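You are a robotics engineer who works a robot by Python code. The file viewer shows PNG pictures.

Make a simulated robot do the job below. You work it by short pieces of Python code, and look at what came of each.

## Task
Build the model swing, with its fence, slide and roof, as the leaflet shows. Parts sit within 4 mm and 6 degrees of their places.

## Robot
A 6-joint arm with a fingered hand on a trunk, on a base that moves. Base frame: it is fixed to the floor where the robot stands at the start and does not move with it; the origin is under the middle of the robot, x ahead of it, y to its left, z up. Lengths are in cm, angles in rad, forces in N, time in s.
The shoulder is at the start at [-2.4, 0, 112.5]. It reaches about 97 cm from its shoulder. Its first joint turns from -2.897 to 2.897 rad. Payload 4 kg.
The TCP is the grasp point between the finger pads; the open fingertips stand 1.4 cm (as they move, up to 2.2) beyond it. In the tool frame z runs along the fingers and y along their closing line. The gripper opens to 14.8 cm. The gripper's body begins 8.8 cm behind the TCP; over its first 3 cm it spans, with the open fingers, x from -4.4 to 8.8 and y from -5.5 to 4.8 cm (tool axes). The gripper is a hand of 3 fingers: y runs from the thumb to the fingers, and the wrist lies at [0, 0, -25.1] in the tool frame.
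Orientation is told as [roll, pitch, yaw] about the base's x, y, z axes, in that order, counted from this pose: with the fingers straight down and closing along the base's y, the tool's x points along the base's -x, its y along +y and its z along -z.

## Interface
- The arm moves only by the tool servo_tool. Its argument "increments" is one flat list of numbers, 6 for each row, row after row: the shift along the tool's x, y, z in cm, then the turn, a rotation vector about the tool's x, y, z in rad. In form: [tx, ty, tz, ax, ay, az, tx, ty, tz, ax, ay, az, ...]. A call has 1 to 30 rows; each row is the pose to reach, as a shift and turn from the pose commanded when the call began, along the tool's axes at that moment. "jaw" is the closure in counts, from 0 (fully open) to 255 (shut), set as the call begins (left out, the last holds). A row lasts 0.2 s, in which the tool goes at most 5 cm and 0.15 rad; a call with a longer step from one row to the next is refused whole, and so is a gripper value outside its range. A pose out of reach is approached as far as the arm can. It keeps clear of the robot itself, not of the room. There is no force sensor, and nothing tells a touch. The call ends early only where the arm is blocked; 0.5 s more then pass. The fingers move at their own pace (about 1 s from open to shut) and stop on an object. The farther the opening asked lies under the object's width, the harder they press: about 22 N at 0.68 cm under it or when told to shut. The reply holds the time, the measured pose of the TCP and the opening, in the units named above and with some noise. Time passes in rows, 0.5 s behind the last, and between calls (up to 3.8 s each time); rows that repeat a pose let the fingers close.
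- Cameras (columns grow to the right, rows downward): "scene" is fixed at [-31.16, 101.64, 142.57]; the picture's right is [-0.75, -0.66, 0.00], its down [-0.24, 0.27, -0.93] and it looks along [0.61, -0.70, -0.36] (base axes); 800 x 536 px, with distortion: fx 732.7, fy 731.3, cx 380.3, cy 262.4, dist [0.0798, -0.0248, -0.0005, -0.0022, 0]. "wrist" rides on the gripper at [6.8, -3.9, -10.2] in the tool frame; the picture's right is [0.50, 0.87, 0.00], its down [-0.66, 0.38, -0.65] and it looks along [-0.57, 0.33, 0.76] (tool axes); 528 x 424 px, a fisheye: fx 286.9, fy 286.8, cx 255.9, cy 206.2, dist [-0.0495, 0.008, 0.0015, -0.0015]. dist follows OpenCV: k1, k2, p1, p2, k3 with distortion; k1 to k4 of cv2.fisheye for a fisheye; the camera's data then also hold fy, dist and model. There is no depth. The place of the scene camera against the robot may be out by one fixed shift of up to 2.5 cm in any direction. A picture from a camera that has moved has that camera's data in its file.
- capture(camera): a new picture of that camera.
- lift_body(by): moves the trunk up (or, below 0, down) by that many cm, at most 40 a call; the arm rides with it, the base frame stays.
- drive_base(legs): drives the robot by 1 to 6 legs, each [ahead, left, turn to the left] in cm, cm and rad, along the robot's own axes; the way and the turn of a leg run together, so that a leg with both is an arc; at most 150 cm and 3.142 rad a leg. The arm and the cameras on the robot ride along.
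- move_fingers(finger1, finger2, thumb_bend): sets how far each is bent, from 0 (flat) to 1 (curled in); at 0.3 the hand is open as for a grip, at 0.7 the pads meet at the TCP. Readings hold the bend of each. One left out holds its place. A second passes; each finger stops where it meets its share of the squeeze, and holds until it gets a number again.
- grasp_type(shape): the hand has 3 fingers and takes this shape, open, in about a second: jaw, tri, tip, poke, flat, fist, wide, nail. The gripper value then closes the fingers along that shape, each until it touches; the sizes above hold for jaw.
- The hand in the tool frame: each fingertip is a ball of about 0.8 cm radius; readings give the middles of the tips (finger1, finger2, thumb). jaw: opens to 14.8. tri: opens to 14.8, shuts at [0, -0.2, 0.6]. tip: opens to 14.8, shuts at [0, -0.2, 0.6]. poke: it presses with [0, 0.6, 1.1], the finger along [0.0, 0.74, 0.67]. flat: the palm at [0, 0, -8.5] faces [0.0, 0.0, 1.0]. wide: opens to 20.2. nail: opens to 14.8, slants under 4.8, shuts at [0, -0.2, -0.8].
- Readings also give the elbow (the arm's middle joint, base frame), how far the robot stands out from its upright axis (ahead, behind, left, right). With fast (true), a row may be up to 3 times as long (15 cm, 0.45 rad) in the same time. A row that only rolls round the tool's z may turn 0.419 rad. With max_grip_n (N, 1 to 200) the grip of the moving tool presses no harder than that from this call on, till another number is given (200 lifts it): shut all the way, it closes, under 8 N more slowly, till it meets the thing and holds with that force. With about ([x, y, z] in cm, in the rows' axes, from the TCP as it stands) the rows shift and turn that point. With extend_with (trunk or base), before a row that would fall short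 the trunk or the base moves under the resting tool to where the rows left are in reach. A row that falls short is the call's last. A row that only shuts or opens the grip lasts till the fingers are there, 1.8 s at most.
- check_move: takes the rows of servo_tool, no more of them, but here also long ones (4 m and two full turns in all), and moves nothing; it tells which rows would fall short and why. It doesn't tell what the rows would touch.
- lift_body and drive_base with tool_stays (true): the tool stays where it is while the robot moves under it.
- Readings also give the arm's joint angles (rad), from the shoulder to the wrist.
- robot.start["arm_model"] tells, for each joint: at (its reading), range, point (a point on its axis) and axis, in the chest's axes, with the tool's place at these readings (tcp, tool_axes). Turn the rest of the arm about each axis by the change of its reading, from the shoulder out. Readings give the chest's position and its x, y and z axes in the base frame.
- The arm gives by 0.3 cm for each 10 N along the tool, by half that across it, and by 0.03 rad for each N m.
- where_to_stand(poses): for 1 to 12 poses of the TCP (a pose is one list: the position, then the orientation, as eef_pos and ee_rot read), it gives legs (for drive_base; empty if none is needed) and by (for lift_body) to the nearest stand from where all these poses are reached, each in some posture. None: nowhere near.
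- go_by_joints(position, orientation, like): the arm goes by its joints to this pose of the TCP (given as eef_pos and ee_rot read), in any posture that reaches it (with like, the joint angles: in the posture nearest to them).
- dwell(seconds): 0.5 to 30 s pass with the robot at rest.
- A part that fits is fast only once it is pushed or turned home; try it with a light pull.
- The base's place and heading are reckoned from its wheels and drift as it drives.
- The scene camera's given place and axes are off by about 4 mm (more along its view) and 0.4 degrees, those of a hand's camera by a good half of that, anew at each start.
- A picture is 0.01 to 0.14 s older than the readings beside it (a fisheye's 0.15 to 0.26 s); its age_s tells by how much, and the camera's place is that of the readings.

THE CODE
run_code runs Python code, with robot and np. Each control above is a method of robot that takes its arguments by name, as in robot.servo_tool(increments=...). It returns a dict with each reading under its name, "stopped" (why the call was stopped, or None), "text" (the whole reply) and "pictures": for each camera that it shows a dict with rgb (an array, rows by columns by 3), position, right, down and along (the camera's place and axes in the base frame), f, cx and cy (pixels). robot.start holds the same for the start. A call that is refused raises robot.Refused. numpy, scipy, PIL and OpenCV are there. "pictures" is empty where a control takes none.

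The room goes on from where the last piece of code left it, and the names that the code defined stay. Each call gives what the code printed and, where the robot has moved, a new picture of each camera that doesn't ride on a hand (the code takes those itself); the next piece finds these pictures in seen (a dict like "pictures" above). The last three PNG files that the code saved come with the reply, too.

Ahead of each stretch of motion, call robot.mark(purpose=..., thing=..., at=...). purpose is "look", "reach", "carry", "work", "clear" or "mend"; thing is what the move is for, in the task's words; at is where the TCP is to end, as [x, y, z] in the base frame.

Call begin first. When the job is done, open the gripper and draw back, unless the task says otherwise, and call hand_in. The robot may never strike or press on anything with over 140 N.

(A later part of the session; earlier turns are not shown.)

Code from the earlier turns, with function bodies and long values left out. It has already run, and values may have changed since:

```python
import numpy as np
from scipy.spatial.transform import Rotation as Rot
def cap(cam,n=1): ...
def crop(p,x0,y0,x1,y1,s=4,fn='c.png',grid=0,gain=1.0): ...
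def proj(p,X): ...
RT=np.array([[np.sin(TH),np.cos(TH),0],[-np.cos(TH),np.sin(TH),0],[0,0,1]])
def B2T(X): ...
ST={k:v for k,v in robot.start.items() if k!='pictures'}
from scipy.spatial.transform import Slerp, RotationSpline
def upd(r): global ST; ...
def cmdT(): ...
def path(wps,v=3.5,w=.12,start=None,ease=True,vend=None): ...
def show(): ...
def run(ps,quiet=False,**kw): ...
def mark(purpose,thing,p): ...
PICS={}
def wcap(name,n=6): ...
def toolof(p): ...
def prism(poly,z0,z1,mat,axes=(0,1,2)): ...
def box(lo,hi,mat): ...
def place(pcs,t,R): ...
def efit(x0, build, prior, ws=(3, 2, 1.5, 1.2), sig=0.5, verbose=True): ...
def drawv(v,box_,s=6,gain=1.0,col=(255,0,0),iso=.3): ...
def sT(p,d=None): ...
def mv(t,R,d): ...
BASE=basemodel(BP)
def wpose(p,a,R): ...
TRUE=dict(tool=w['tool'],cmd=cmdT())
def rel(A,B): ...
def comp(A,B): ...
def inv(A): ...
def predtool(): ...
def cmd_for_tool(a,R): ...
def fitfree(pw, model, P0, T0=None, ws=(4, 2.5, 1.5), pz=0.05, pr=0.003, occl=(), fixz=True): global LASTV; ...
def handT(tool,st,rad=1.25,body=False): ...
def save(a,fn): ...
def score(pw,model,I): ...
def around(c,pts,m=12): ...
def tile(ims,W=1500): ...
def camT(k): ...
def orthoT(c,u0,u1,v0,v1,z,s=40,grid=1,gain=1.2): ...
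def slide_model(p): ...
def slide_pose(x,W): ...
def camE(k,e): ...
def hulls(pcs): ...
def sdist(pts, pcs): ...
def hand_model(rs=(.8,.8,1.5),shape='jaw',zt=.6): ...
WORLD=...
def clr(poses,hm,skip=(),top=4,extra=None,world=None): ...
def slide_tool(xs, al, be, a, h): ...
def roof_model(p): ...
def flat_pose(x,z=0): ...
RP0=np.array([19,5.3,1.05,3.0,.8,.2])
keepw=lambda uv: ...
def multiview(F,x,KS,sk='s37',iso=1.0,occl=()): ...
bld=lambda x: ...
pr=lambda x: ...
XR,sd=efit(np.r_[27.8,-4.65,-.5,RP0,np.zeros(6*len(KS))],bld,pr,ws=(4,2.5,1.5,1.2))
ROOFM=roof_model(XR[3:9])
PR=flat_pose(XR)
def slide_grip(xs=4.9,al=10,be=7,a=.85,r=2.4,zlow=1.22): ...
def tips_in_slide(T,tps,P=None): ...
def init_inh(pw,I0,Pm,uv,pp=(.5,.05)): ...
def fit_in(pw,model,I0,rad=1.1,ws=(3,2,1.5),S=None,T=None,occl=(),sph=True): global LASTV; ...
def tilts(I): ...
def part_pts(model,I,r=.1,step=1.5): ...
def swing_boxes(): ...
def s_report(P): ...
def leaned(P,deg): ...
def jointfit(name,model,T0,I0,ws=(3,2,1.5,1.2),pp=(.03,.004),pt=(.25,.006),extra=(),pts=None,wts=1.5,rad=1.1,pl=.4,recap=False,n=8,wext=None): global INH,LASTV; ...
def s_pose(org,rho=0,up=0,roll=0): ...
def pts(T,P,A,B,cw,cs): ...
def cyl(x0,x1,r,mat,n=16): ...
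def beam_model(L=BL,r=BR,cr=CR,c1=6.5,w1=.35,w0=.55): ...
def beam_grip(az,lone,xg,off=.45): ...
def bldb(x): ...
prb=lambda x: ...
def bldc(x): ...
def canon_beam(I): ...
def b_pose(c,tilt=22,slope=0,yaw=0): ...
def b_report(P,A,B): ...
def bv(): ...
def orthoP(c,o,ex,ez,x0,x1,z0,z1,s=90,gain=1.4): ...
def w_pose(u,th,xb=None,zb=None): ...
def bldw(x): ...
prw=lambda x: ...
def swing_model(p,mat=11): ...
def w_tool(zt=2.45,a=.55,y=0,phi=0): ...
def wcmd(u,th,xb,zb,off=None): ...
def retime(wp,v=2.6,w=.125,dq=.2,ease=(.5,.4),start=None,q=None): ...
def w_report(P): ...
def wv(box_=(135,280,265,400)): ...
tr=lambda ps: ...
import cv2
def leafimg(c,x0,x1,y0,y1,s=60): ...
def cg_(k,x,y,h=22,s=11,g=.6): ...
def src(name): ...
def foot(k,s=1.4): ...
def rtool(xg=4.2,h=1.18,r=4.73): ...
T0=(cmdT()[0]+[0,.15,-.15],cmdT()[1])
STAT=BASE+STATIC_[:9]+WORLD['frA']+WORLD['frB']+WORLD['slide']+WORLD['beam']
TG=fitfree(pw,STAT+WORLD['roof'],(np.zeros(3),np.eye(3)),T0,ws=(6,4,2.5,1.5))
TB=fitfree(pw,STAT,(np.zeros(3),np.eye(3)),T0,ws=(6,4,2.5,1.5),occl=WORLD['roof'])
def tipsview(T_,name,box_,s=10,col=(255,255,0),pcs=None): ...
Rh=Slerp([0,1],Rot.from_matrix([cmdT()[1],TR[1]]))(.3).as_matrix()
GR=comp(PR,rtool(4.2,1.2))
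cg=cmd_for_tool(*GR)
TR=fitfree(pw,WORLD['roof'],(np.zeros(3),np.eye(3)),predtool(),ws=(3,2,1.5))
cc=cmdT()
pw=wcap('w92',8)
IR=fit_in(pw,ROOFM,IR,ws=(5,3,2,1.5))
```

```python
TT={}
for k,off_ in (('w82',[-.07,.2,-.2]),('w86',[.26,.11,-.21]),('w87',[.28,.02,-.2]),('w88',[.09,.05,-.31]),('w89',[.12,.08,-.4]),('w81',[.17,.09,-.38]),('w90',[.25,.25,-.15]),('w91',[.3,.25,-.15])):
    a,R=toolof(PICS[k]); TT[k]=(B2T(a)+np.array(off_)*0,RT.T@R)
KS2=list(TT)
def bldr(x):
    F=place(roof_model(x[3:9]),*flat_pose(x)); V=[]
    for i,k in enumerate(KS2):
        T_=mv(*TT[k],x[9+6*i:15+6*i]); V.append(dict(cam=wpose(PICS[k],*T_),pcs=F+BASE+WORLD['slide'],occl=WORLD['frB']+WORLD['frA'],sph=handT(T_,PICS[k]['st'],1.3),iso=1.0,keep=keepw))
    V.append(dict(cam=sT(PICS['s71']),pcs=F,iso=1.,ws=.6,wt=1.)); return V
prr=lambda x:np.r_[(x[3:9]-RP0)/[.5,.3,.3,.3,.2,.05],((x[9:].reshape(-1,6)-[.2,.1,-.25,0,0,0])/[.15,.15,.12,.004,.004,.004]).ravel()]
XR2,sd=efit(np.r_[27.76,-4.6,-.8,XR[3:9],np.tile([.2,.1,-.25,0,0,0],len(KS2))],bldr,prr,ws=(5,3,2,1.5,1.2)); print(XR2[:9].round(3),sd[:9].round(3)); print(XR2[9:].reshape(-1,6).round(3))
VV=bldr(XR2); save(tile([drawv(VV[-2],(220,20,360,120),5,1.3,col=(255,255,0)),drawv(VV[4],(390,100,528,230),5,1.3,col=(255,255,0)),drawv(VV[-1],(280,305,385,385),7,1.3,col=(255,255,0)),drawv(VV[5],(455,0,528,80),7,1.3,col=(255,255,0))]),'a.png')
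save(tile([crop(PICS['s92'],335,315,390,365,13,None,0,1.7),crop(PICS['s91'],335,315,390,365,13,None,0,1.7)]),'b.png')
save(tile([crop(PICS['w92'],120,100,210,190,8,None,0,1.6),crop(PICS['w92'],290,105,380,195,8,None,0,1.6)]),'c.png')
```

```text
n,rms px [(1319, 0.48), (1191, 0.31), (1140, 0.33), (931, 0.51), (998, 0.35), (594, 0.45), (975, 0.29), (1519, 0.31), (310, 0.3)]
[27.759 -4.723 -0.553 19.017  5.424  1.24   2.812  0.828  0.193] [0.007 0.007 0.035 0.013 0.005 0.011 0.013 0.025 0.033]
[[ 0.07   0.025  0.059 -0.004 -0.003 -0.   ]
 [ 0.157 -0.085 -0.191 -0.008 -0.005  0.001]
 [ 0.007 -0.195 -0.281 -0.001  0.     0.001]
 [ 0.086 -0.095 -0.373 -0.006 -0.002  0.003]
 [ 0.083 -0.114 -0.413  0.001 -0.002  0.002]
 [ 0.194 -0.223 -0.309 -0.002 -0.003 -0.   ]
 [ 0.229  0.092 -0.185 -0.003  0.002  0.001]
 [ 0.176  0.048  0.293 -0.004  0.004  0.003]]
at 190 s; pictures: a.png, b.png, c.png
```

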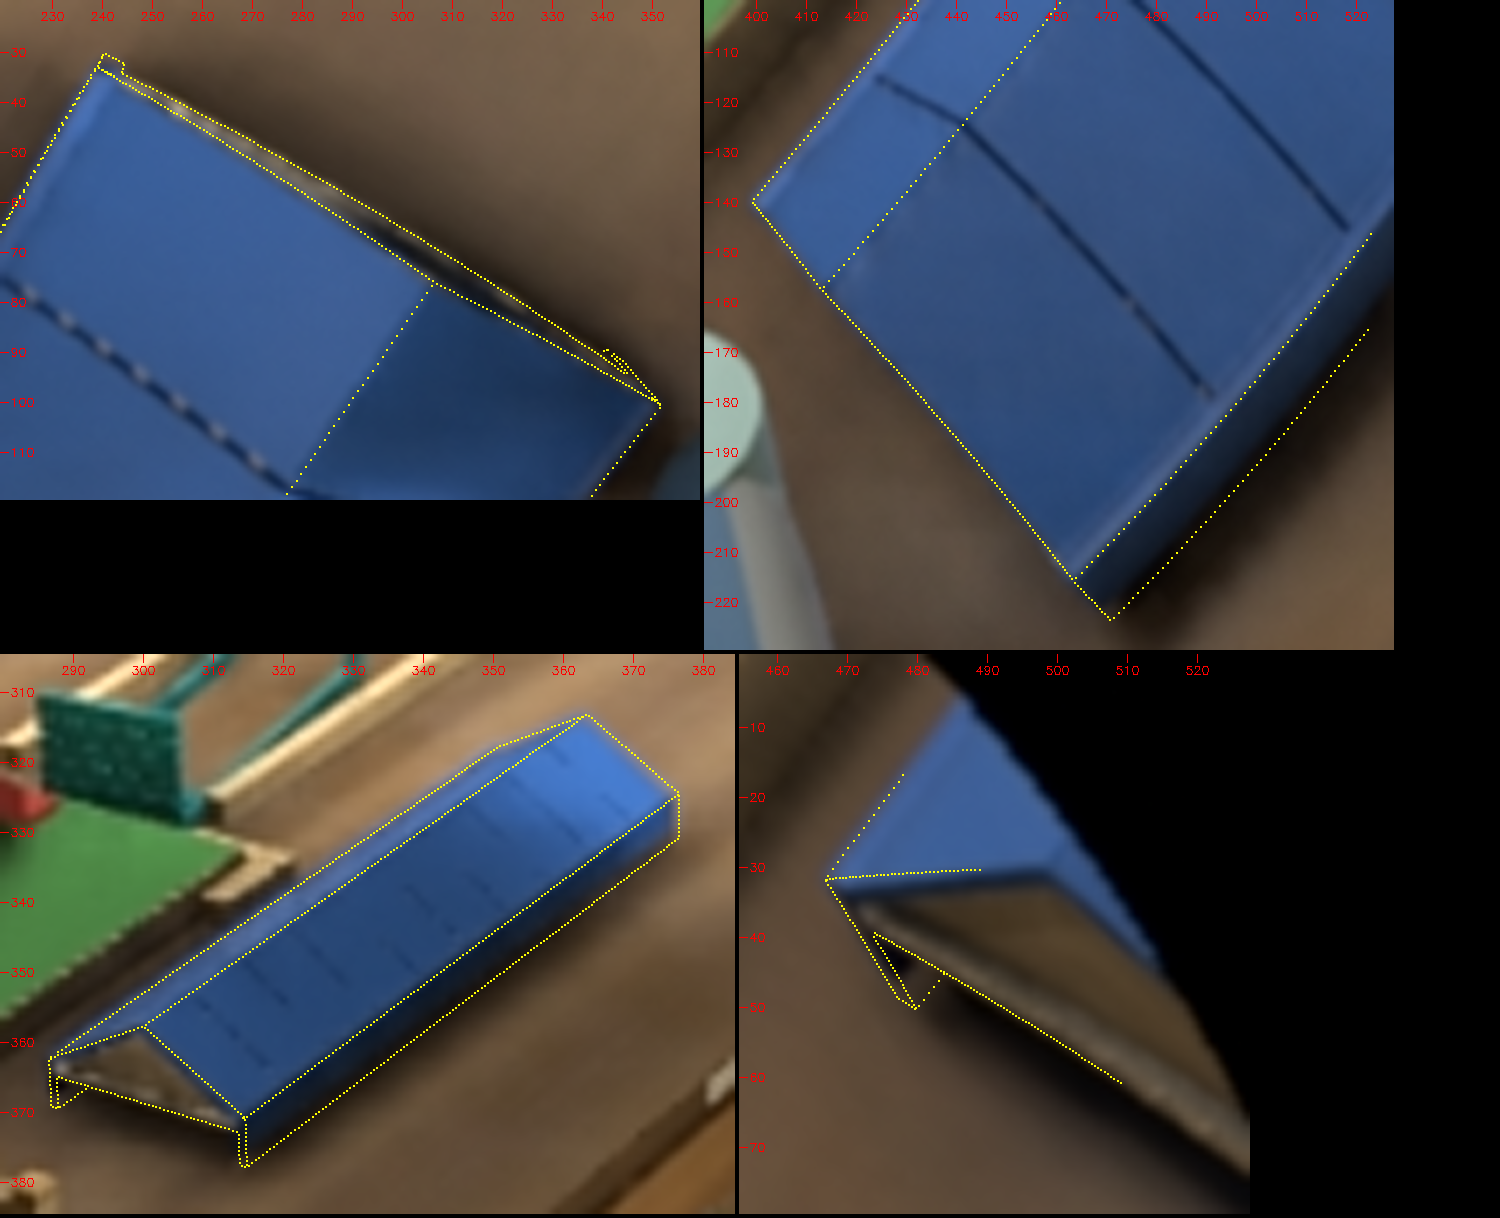

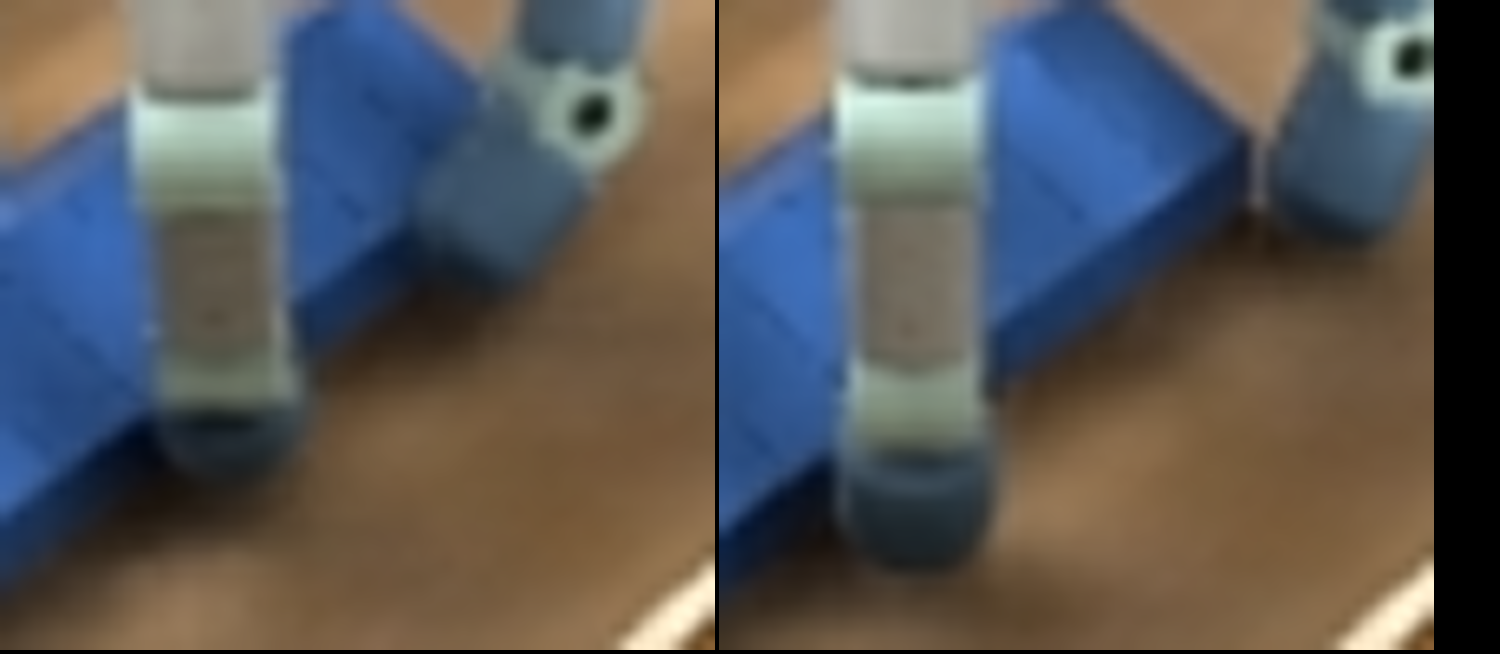

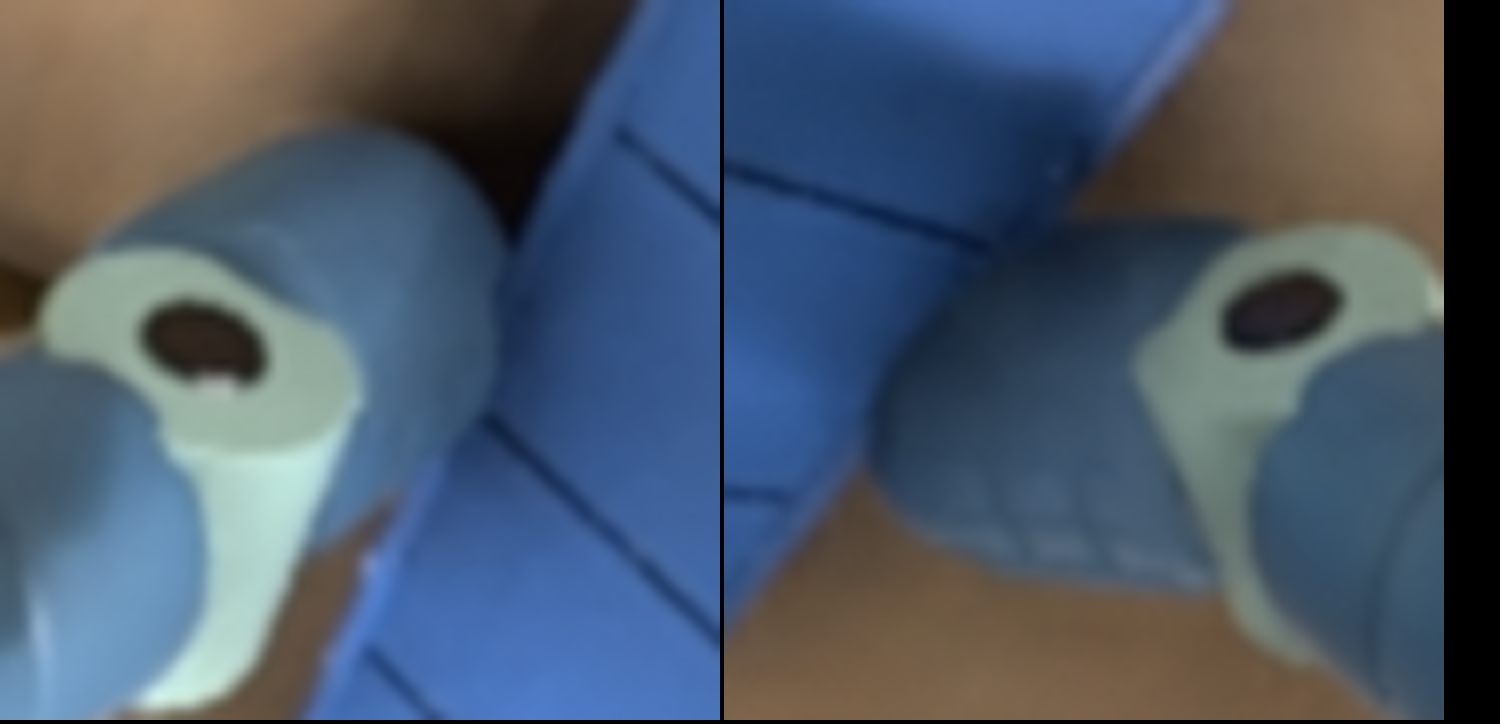

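```python
def roof_model2(p,hs=.38):
    L,w,he,hr,hf,ts=p
    return [prism([[-w/2,he],[w/2,he],[0,hr]],-L/2,L/2,8,axes=(1,2,0)),box([-L/2,-w/2,hs],[L/2,-w/2+ts,he],8),box([-L/2,w/2-ts,hs],[L/2,w/2,he],8),box([-L/2,-w/2+ts,hf],[L/2,w/2-ts,he],8)]
ROOFM=roof_model2(XR2[3:9]); PR=flat_pose(XR2)
pw=wcap('w93',8); IR=fit_in(pw,ROOFM,(IR[0]+[0,0,.2],IR[1]),ws=(4,3,2,1.5)); print(IR[0]); print(IR[1].round(3))
for tp in ST['fingertips']: print(rel(IR,(np.array(tp),np.eye(3)))[0].round(2))
PRh=(np.array([9.6,6.8,15.94]),np.eye(3))
mark('carry','roof',comp(PRh,inv(IR))[0])
cc=cmdT(); run([(cc[0]+[0,0,d],cc[1]) for d in (.3,.9,1.6)])
```

```text
n,rms px [(792, 0.22)]
shift [ 0.047 -0.037 -0.1  ] turn [ 0.25  0.06 -0.01] sd [0.005 0.006 0.012 0.004 0.001 0.001]
[-4.032 -1.226  1.808]
[[ 1.     0.009 -0.003]
 [ 0.008 -1.    -0.008]
 [-0.003  0.008 -1.   ]]
[ 6.83 -3.19  1.35]
[ 1.2  -3.26  1.26]
[4.05 3.09 1.16]
t 191.4 T [31.384 -6.15   3.68 ] err [-0.186  0.075  0.134] [-0.003 -0.004 -0.002] w 6.95 q [-0.384, 0.588, 0.0, 1.73, -0.079, 0.703, -2.885] 
 tips [[3.61, 2.2, 0.61], [-3.63, 2.1, 0.61], [-0.02, -4.37, 0.64]] bend [0.52, 0.52, 0.51] base [0.26, -0.08, -0.002] chest [-5.39, 0.03, 113.02]
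at 191 s; pictures: scene
```

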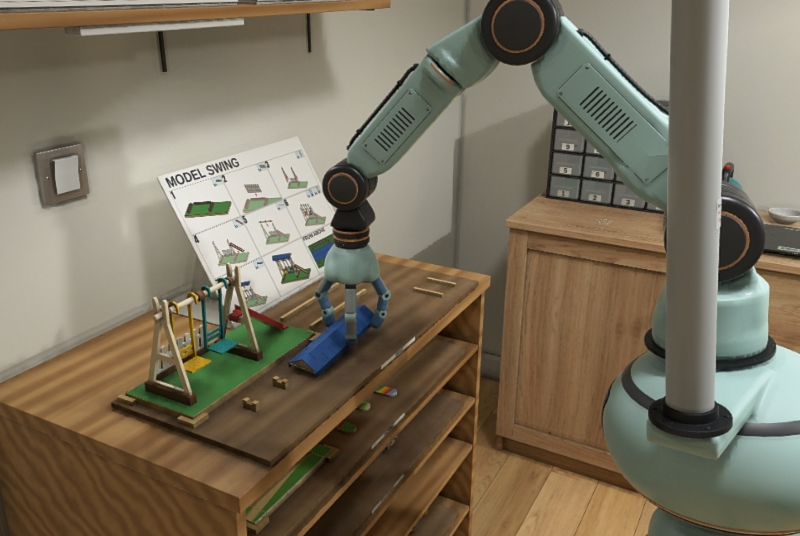

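```python
pw=wcap('w94',8); PICS['s94']=cap('scene',10); IR2=fit_in(pw,ROOFM,IR,ws=(6,4,3,2,1.5)); print(IR2[0]); print(IR2[1].round(3)); print(ST['fingertips'])
save(drawv(LASTV[0],(0,0,528,424),2,1.2,col=(255,255,0)),'a.png'); 
a=np.clip(PICS['s94']['rgb'],0,255).astype(float); save(cv2.resize((255*(a[290:385,275:395]/255)**.65).astype(np.uint8),None,fx=11,fy=11,interpolation=cv2.INTER_CUBIC),'b.png')
```

```text
n,rms px [(692, 0.4)]
shift [0.197 0.185 0.658] turn [ 4.38  5.78 -1.24] sd [0.006 0.006 0.013 0.003 0.001 0.001]
[-3.834 -1.041  2.466]
[[ 0.995 -0.016 -0.103]
 [-0.009 -0.998  0.069]
 [-0.104 -0.068 -0.992]]
[[3.61, 2.2, 0.61], [-3.63, 2.1, 0.61], [-0.02, -4.37, 0.64]]
at 191 s; pictures: a.png, b.png
```

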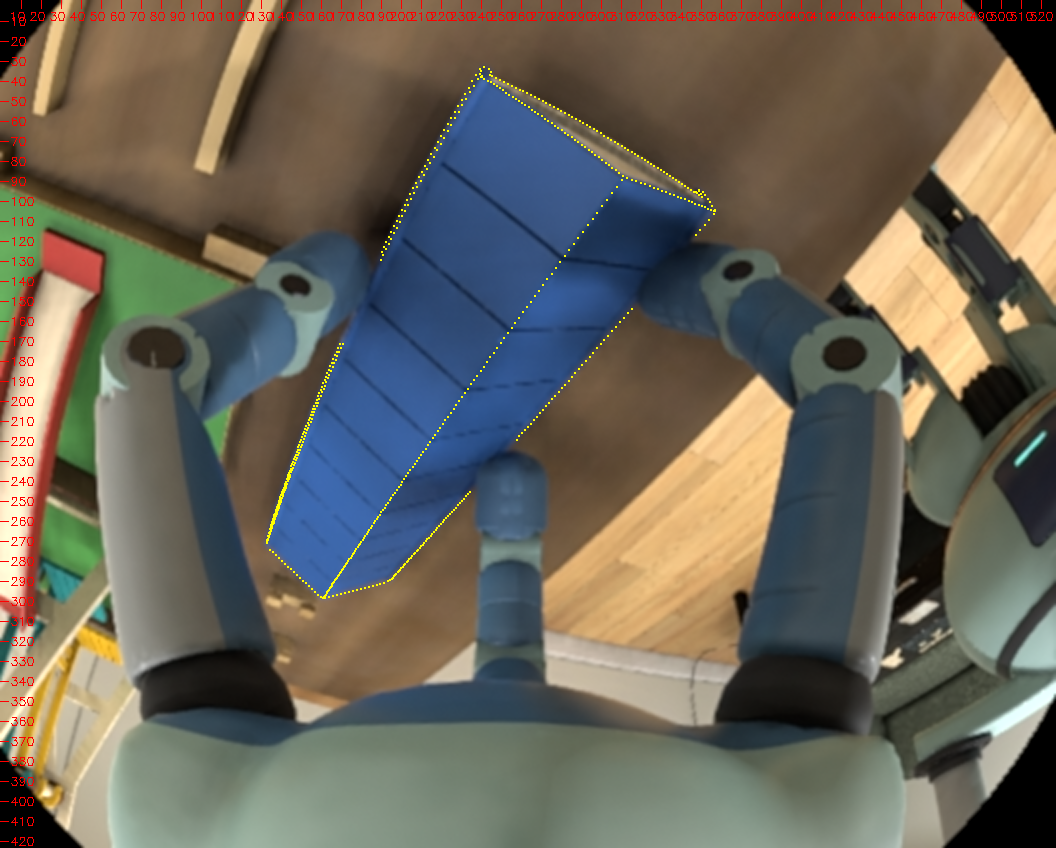

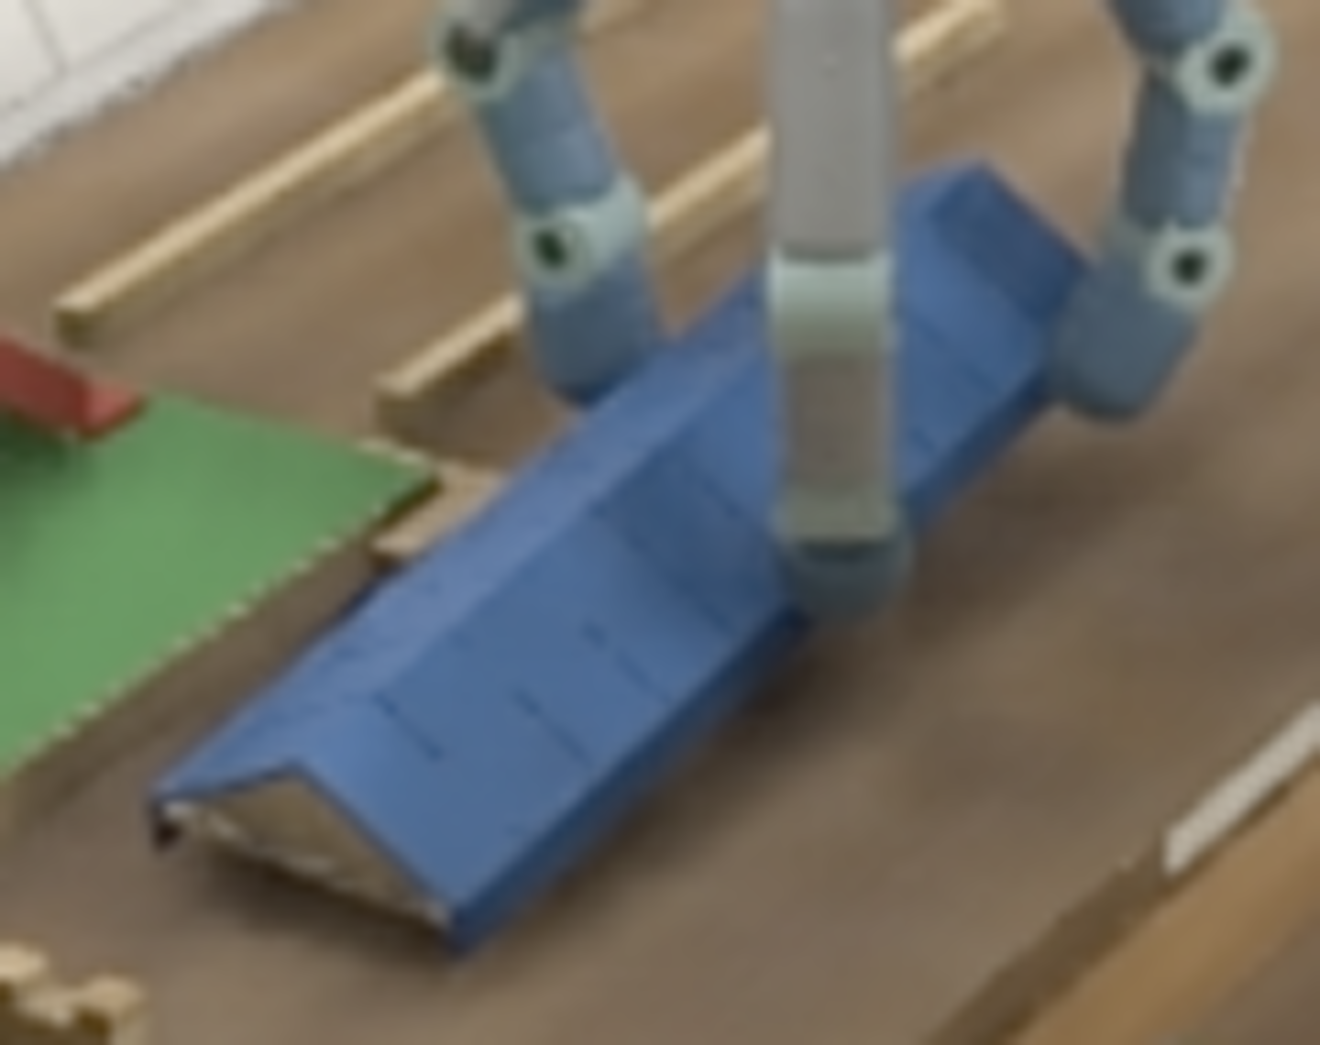

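```python
for k in ('w13','w26','w30','w42','w51','w53','w66','w67','w75','w85'):
    st=PICS[k]['st']; t=np.array(st['fingertips']); print(k,st['shape'],st['width'],t.round(2).tolist(),round((t[0,1]+t[1,1])/2-t[2,1],2))
cc=cmdT(); z0=cc[0]-[0,0,1.6]
mark('mend','roof',z0-[0,0,.12])
run([(z0+[0,0,d],cc[1]) for d in (1.0,.4,.1)])
run([(z0+[0,0,d],cc[1]) for d in (0,-.12)],jaw=104)
```

```text
w13 jaw 2.93 [[1.37, 0.78, 0.33], [-1.22, 0.7, 0.3], [0.07, -1.84, 0.3]] 2.58
w26 nail 1.81 [[2.65, 1.48, -0.84], [-1.04, 0.36, -0.68], [-0.05, -1.43, -0.71]] 2.35
w30 nail 1.04 [[2.74, 1.44, -0.86], [-0.47, 0.15, -0.75], [0.02, -0.88, -0.87]] 1.67
w42 jaw 1.12 [[2.57, 1.74, 0.62], [-0.62, 0.23, 0.52], [0.05, -0.64, 0.53]] 1.62
w51 jaw 0.4 [[0.67, 0.22, 0.49], [-0.62, 0.32, 0.47], [-0.04, -1.07, 0.5]] 1.34
w53 jaw 0.38 [[0.55, 0.28, 0.49], [-0.62, 0.32, 0.47], [-0.04, -1.07, 0.5]] 1.37
w66 nail 1.64 [[1.21, 0.78, -1.03], [-1.1, 0.76, -1.04], [-0.01, -1.59, -0.93]] 2.36
w67 nail 1.59 [[1.15, 0.78, -0.96], [-1.1, 0.63, -1.01], [-0.01, -1.59, -0.93]] 2.3
w75 jaw 0.27 [[0.61, 0.38, 0.48], [-0.57, 0.4, 0.5], [0.02, -1.0, 0.6]] 1.39
w85 jaw 0.43 [[0.57, 0.4, 0.53], [-0.59, 0.34, 0.43], [-0.04, -0.95, 0.47]] 1.32
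t 192.4 T [31.499 -6.235  2.05 ] err [-0.07  -0.009  0.004] [-0.003 -0.004 -0.002] w 7.26 q [-0.382, 0.618, 0.0, 1.731, -0.082, 0.672, -2.883] 
 tips [[3.73, 2.31, 0.56], [-3.78, 2.29, 0.63], [0.03, -4.47, 0.57]] bend [0.51, 0.51, 0.5] base [0.26, -0.08, -0.002] chest [-5.39, 0.03, 113.02]
t 193.4 T [31.356 -6.186  1.96 ] err [-0.213  0.04   0.134] [-0.003 -0.002 -0.002] w 8.86 q [-0.382, 0.621, 0.0, 1.731, -0.08, 0.668, -2.885] 
 tips [[4.54, 2.62, 0.61], [-4.56, 2.62, 0.57], [0.06, -5.21, 0.63]] bend [0.46, 0.46, 0.46] base [0.26, -0.08, -0.002] chest [-5.39, 0.03, 113.02]
at 193 s; pictures: scene
```

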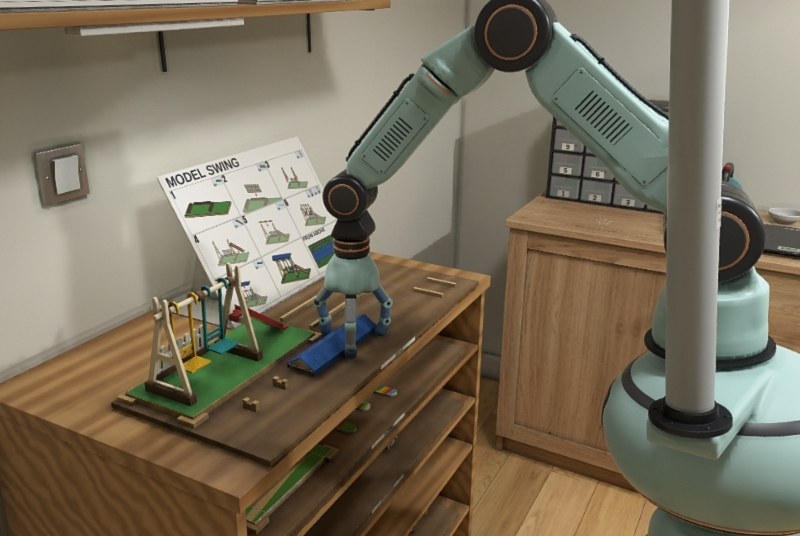

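```python
pw=wcap('w95',8); PICS['s95']=cap('scene',10); IR2=fit_in(pw,ROOFM,(IR[0]+[0,0,-.1],IR[1]),ws=(8,6,4,3,2,1.5)); print(IR2[0]); print(IR2[1].round(3))
for tp in ST['fingertips']: print(tp,rel(IR2,(np.array(tp),np.eye(3)))[0].round(2))
save(drawv(LASTV[0],(0,0,528,424),2,1.2,col=(255,255,0)),'a.png'); 
def gam(k,box_,s,g=.65):
    a=np.clip(PICS[k]['rgb'],0,255).astype(float); return cv2.resize((255*(a[box_[1]:box_[3],box_[0]:box_[2]]/255)**g).astype(np.uint8),None,fx=s,fy=s,interpolation=cv2.INTER_CUBIC)
save(gam('s95',(275,290,395,385),11),'b.png')
```

```text
n,rms px [(1109, 0.28)]
shift [0.104 0.068 0.022] turn [ 0.44 -0.26 -0.11] sd [0.005 0.004 0.009 0.003 0.001 0.   ]
[-3.928 -1.159  1.729]
[[ 1.     0.007  0.002]
 [ 0.007 -1.    -0.001]
 [ 0.002  0.001 -1.   ]]
[4.54, 2.62, 0.61] [ 8.49 -3.72  1.13]
[-4.56, 2.62, 0.57] [-0.61 -3.78  1.16]
[0.06, -5.21, 0.63] [3.96 4.08 1.11]
at 193 s; pictures: a.png, b.png
```

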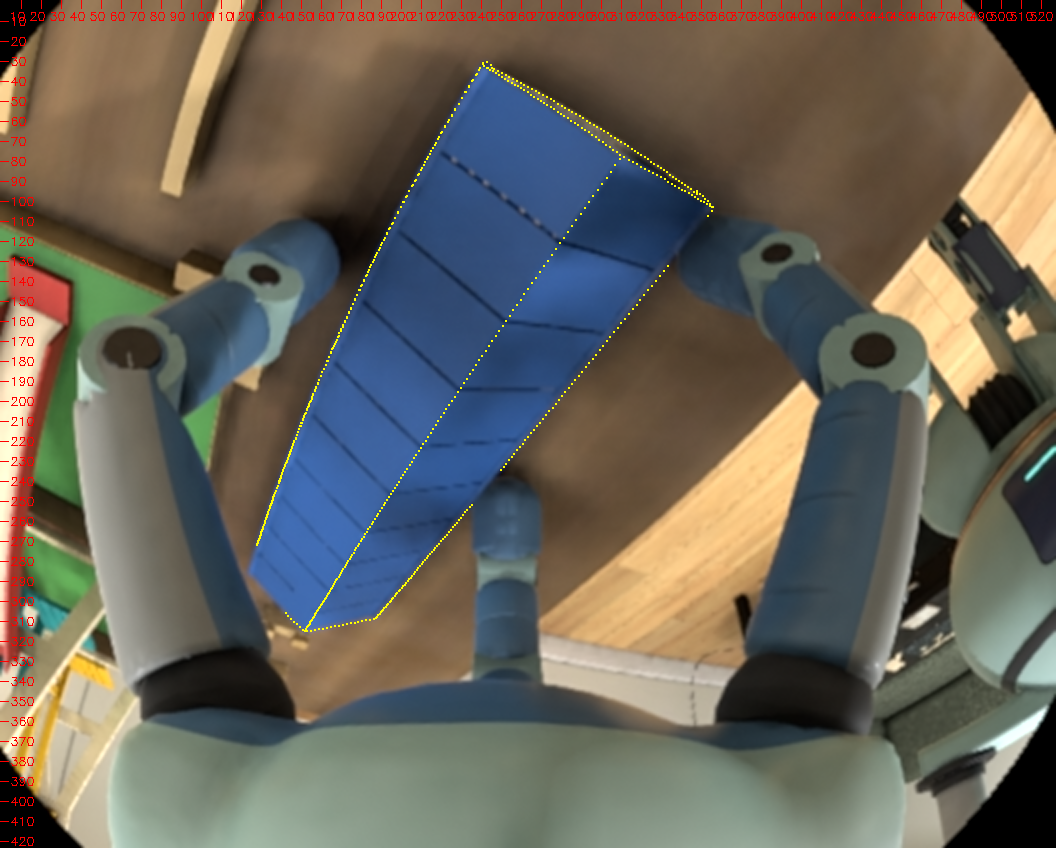

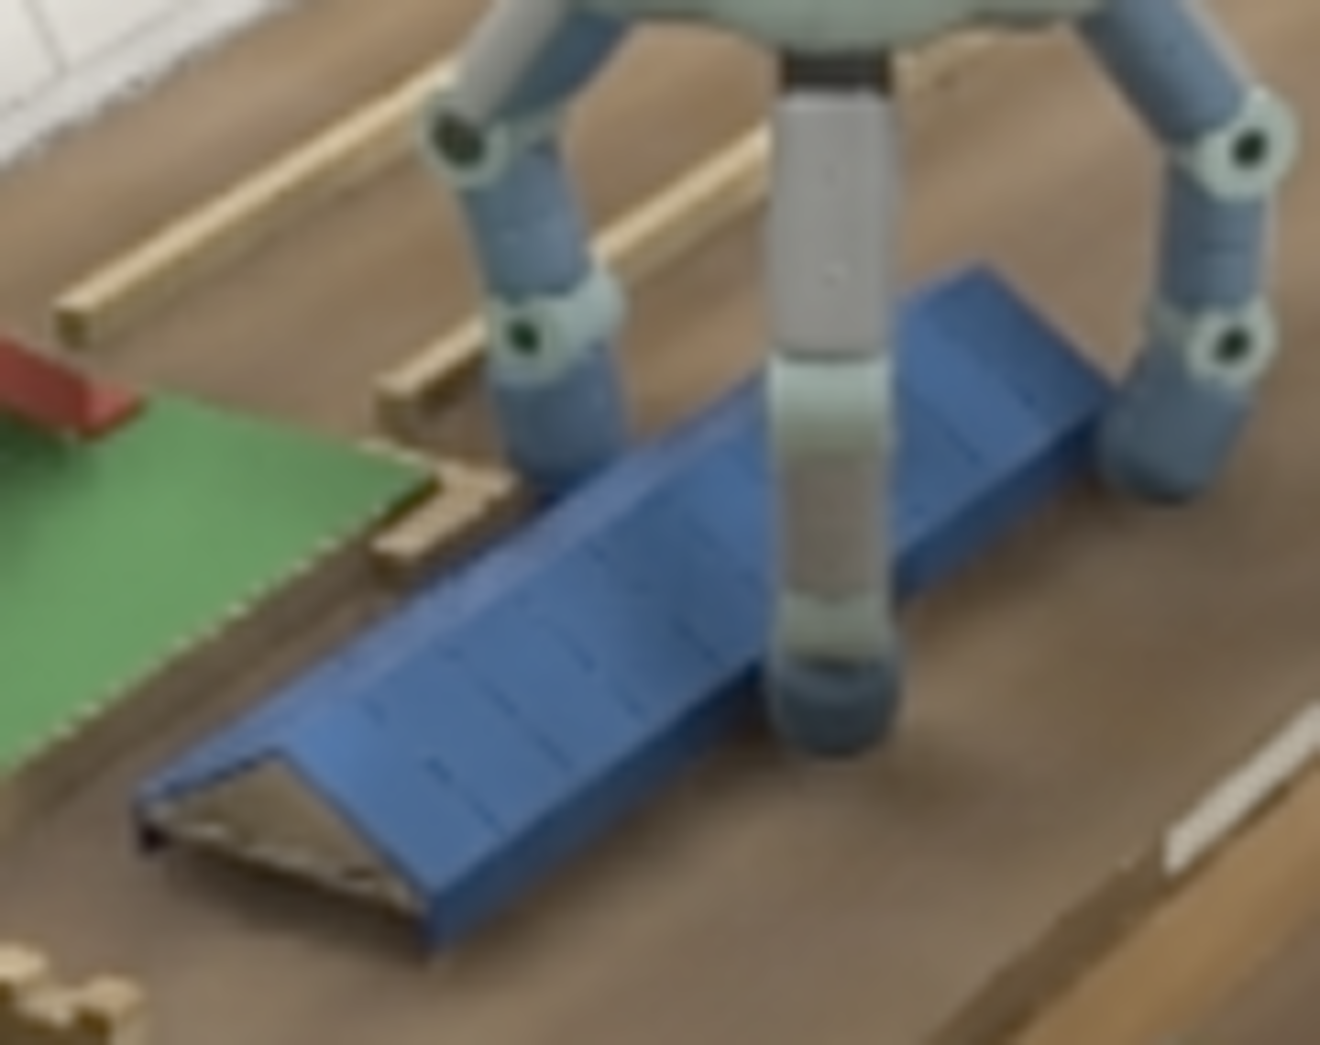

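```python
r=upd(robot.move_fingers(finger1=.505,finger2=.505,thumb_bend=.62)); show(); print(r['text'][:600])
pw=wcap('w96',8); PICS['s96']=cap('scene',10); IR3=fit_in(pw,ROOFM,IR2,ws=(6,4,3,2,1.5)); print(IR3[0]); print(IR3[1].round(3))
for tp in ST['fingertips']: print(tp,rel(IR3,(np.array(tp),np.eye(3)))[0].round(2))
save(drawv(LASTV[0],(0,0,528,424),2,1.2,col=(255,255,0)),'a.png'); save(gam('s96',(275,290,395,385),11),'b.png')
```

```text
t 194.4 T [31.454 -6.155  1.95 ] err [-0.115  0.071  0.124] [ 0.008 -0.003 -0.003] w 6.2 q [-0.384, 0.618, 0.0, 1.737, -0.084, 0.661, -2.88] 
 tips [[3.85, 2.42, 0.61], [-3.75, 2.37, 0.56], [-0.02, -4.21, 0.83]] bend [0.5, 0.5, 0.54] base [0.26, -0.08, -0.002] chest [-5.39, 0.02, 113.02]
t: 194.4
eef_pos: [46.37, 19.45, 87.65]
ee_rot: [-0.007, 0.002, 1.755]
width: 6.2
shape: fingers
bend: [0.5, 0.5, 0.54]
fingertips: [[3.85, 2.42, 0.61], [-3.75, 2.37, 0.56], [-0.02, -4.21, 0.83]]
joint angles: [-0.384, 0.618, 0.0, 1.737, -0.084, 0.661, -2.88]
elbow: [24.35, 8.99, 137.61]
trunk travel left (down, up): [-27.5, 4.2]
robot x, y, heading: [0.26, -0.08, -0.002]
stands out: [53.8, 27.8, 33.1, 26.0]
chest position: [-5.39, 0.02, 113.02]
chest axes: [[0.9912, 0.0, -0.1321], [0.0, 1.0, 0.0001], [0.1321, -0.0001, 0.9912]]
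n,rms px [(808, 0.22)]
shift [-0.002  0.189  0.103] turn [-1.17  0.11 -0.14] sd [0.005 0.006 0.012 0.004 0.001 0.001]
[-3.93  -0.969  1.832]
[[ 1.     0.004 -0.   ]
 [ 0.004 -1.    -0.021]
 [-0.001  0.021 -1.   ]]
[3.85, 2.42, 0.61] [ 7.79 -3.38  1.15]
[-3.75, 2.37, 0.56] [ 0.19 -3.36  1.2 ]
[-0.02, -4.21, 0.83] [3.9  3.24 1.07]
at 194 s; pictures: scene, a.png, b.png
```

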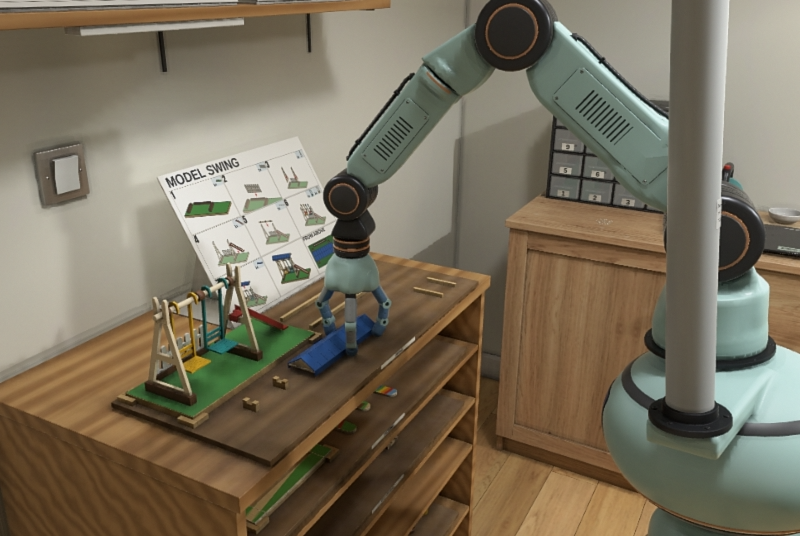

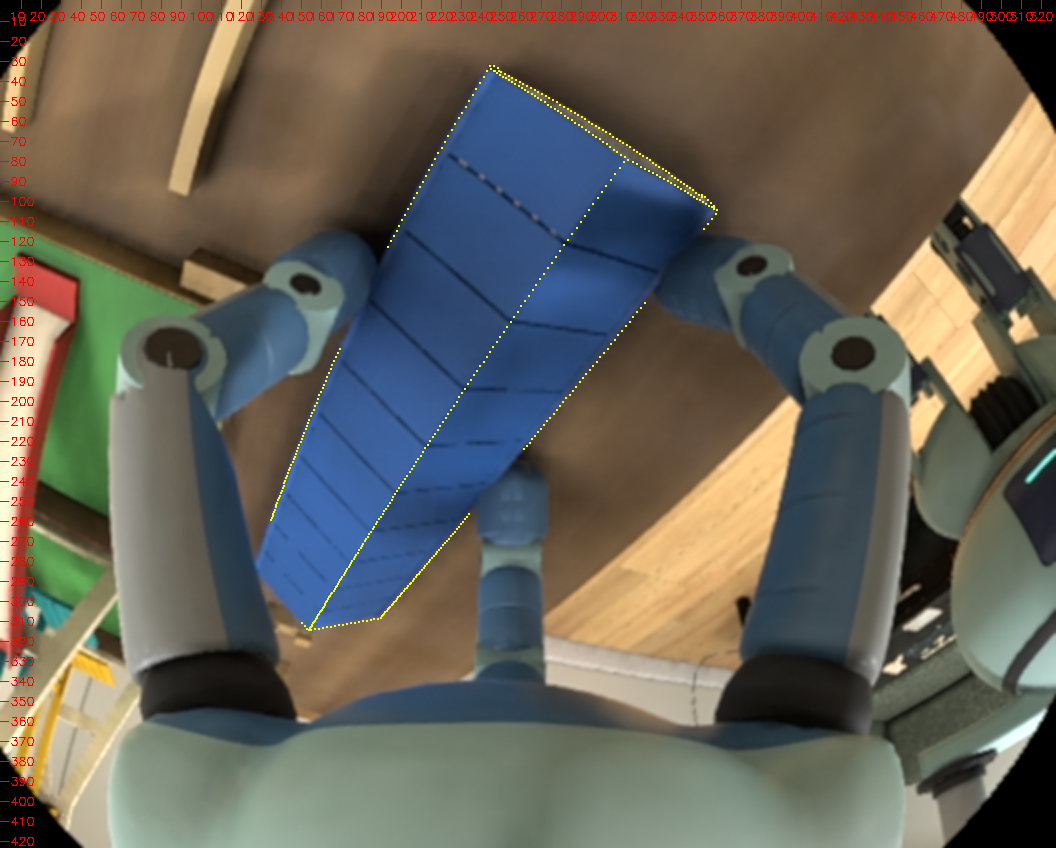

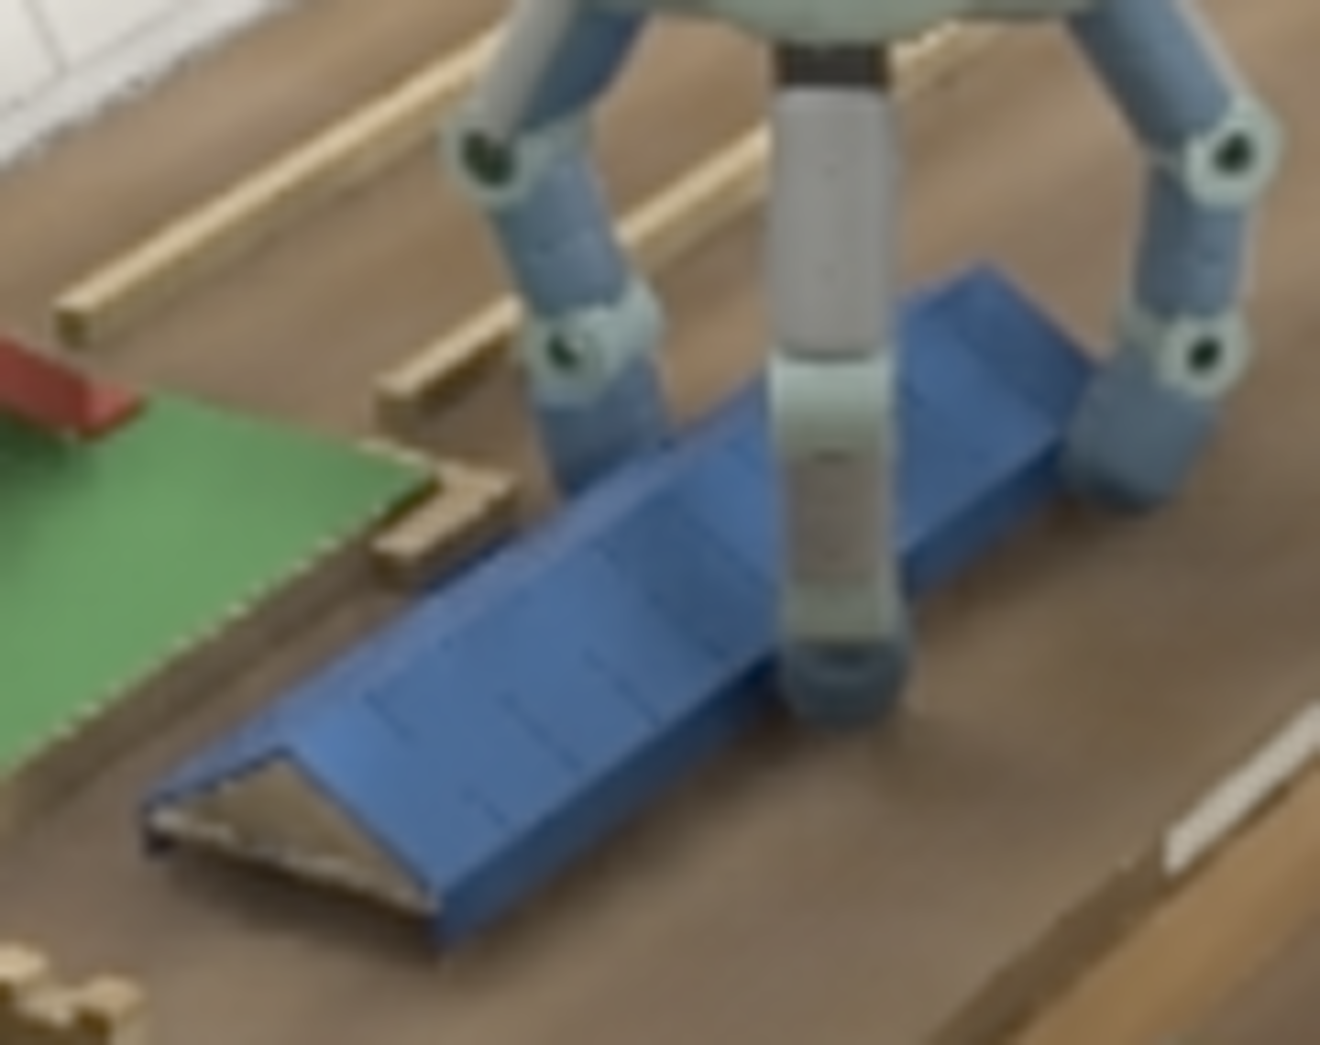

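```python
mark('carry','roof',comp(PRh,inv(IR3))[0])
cc=cmdT(); run([(cc[0]+[0,0,d],cc[1]) for d in (.3,.9,1.6,2.0)])
pw=wcap('w97',8); PICS['s97']=cap('scene',10); IR4=fit_in(pw,ROOFM,IR3,ws=(6,4,3,2,1.5)); print(IR4[0]); print(IR4[1].round(3))
for tp in ST['fingertips']: print(tp,rel(IR4,(np.array(tp),np.eye(3)))[0].round(2))
save(drawv(LASTV[0],(0,0,528,424),2,1.2,col=(255,255,0)),'a.png'); save(gam('s97',(275,280,395,385),10),'b.png')
```

```text
t 195.5 T [31.48  -6.282  3.92 ] err [-0.09  -0.056  0.094] [ 0.001 -0.004 -0.002] w 6.13 q [-0.386, 0.583, 0.0, 1.73, -0.079, 0.709, -2.885] 
 tips [[3.91, 2.43, 0.52], [-3.84, 2.42, 0.57], [-0.02, -4.21, 0.83]] bend [0.5, 0.5, 0.55] base [0.26, -0.08, -0.002] chest [-5.39, 0.03, 113.02]
n,rms px [(819, 0.26)]
shift [ 0.007  0.112 -0.001] turn [-0.41  0.17 -0.04] sd [0.005 0.006 0.012 0.004 0.001 0.001]
[-3.923 -0.858  1.831]
[[ 1.     0.004 -0.003]
 [ 0.003 -1.    -0.028]
 [-0.004  0.028 -1.   ]]
[3.91, 2.43, 0.52] [ 7.85 -3.3   1.19]
[-3.84, 2.42, 0.57] [ 0.1  -3.31  1.17]
[-0.02, -4.21, 0.83] [3.89 3.34 1.08]
at 196 s; pictures: scene, a.png, b.png
```

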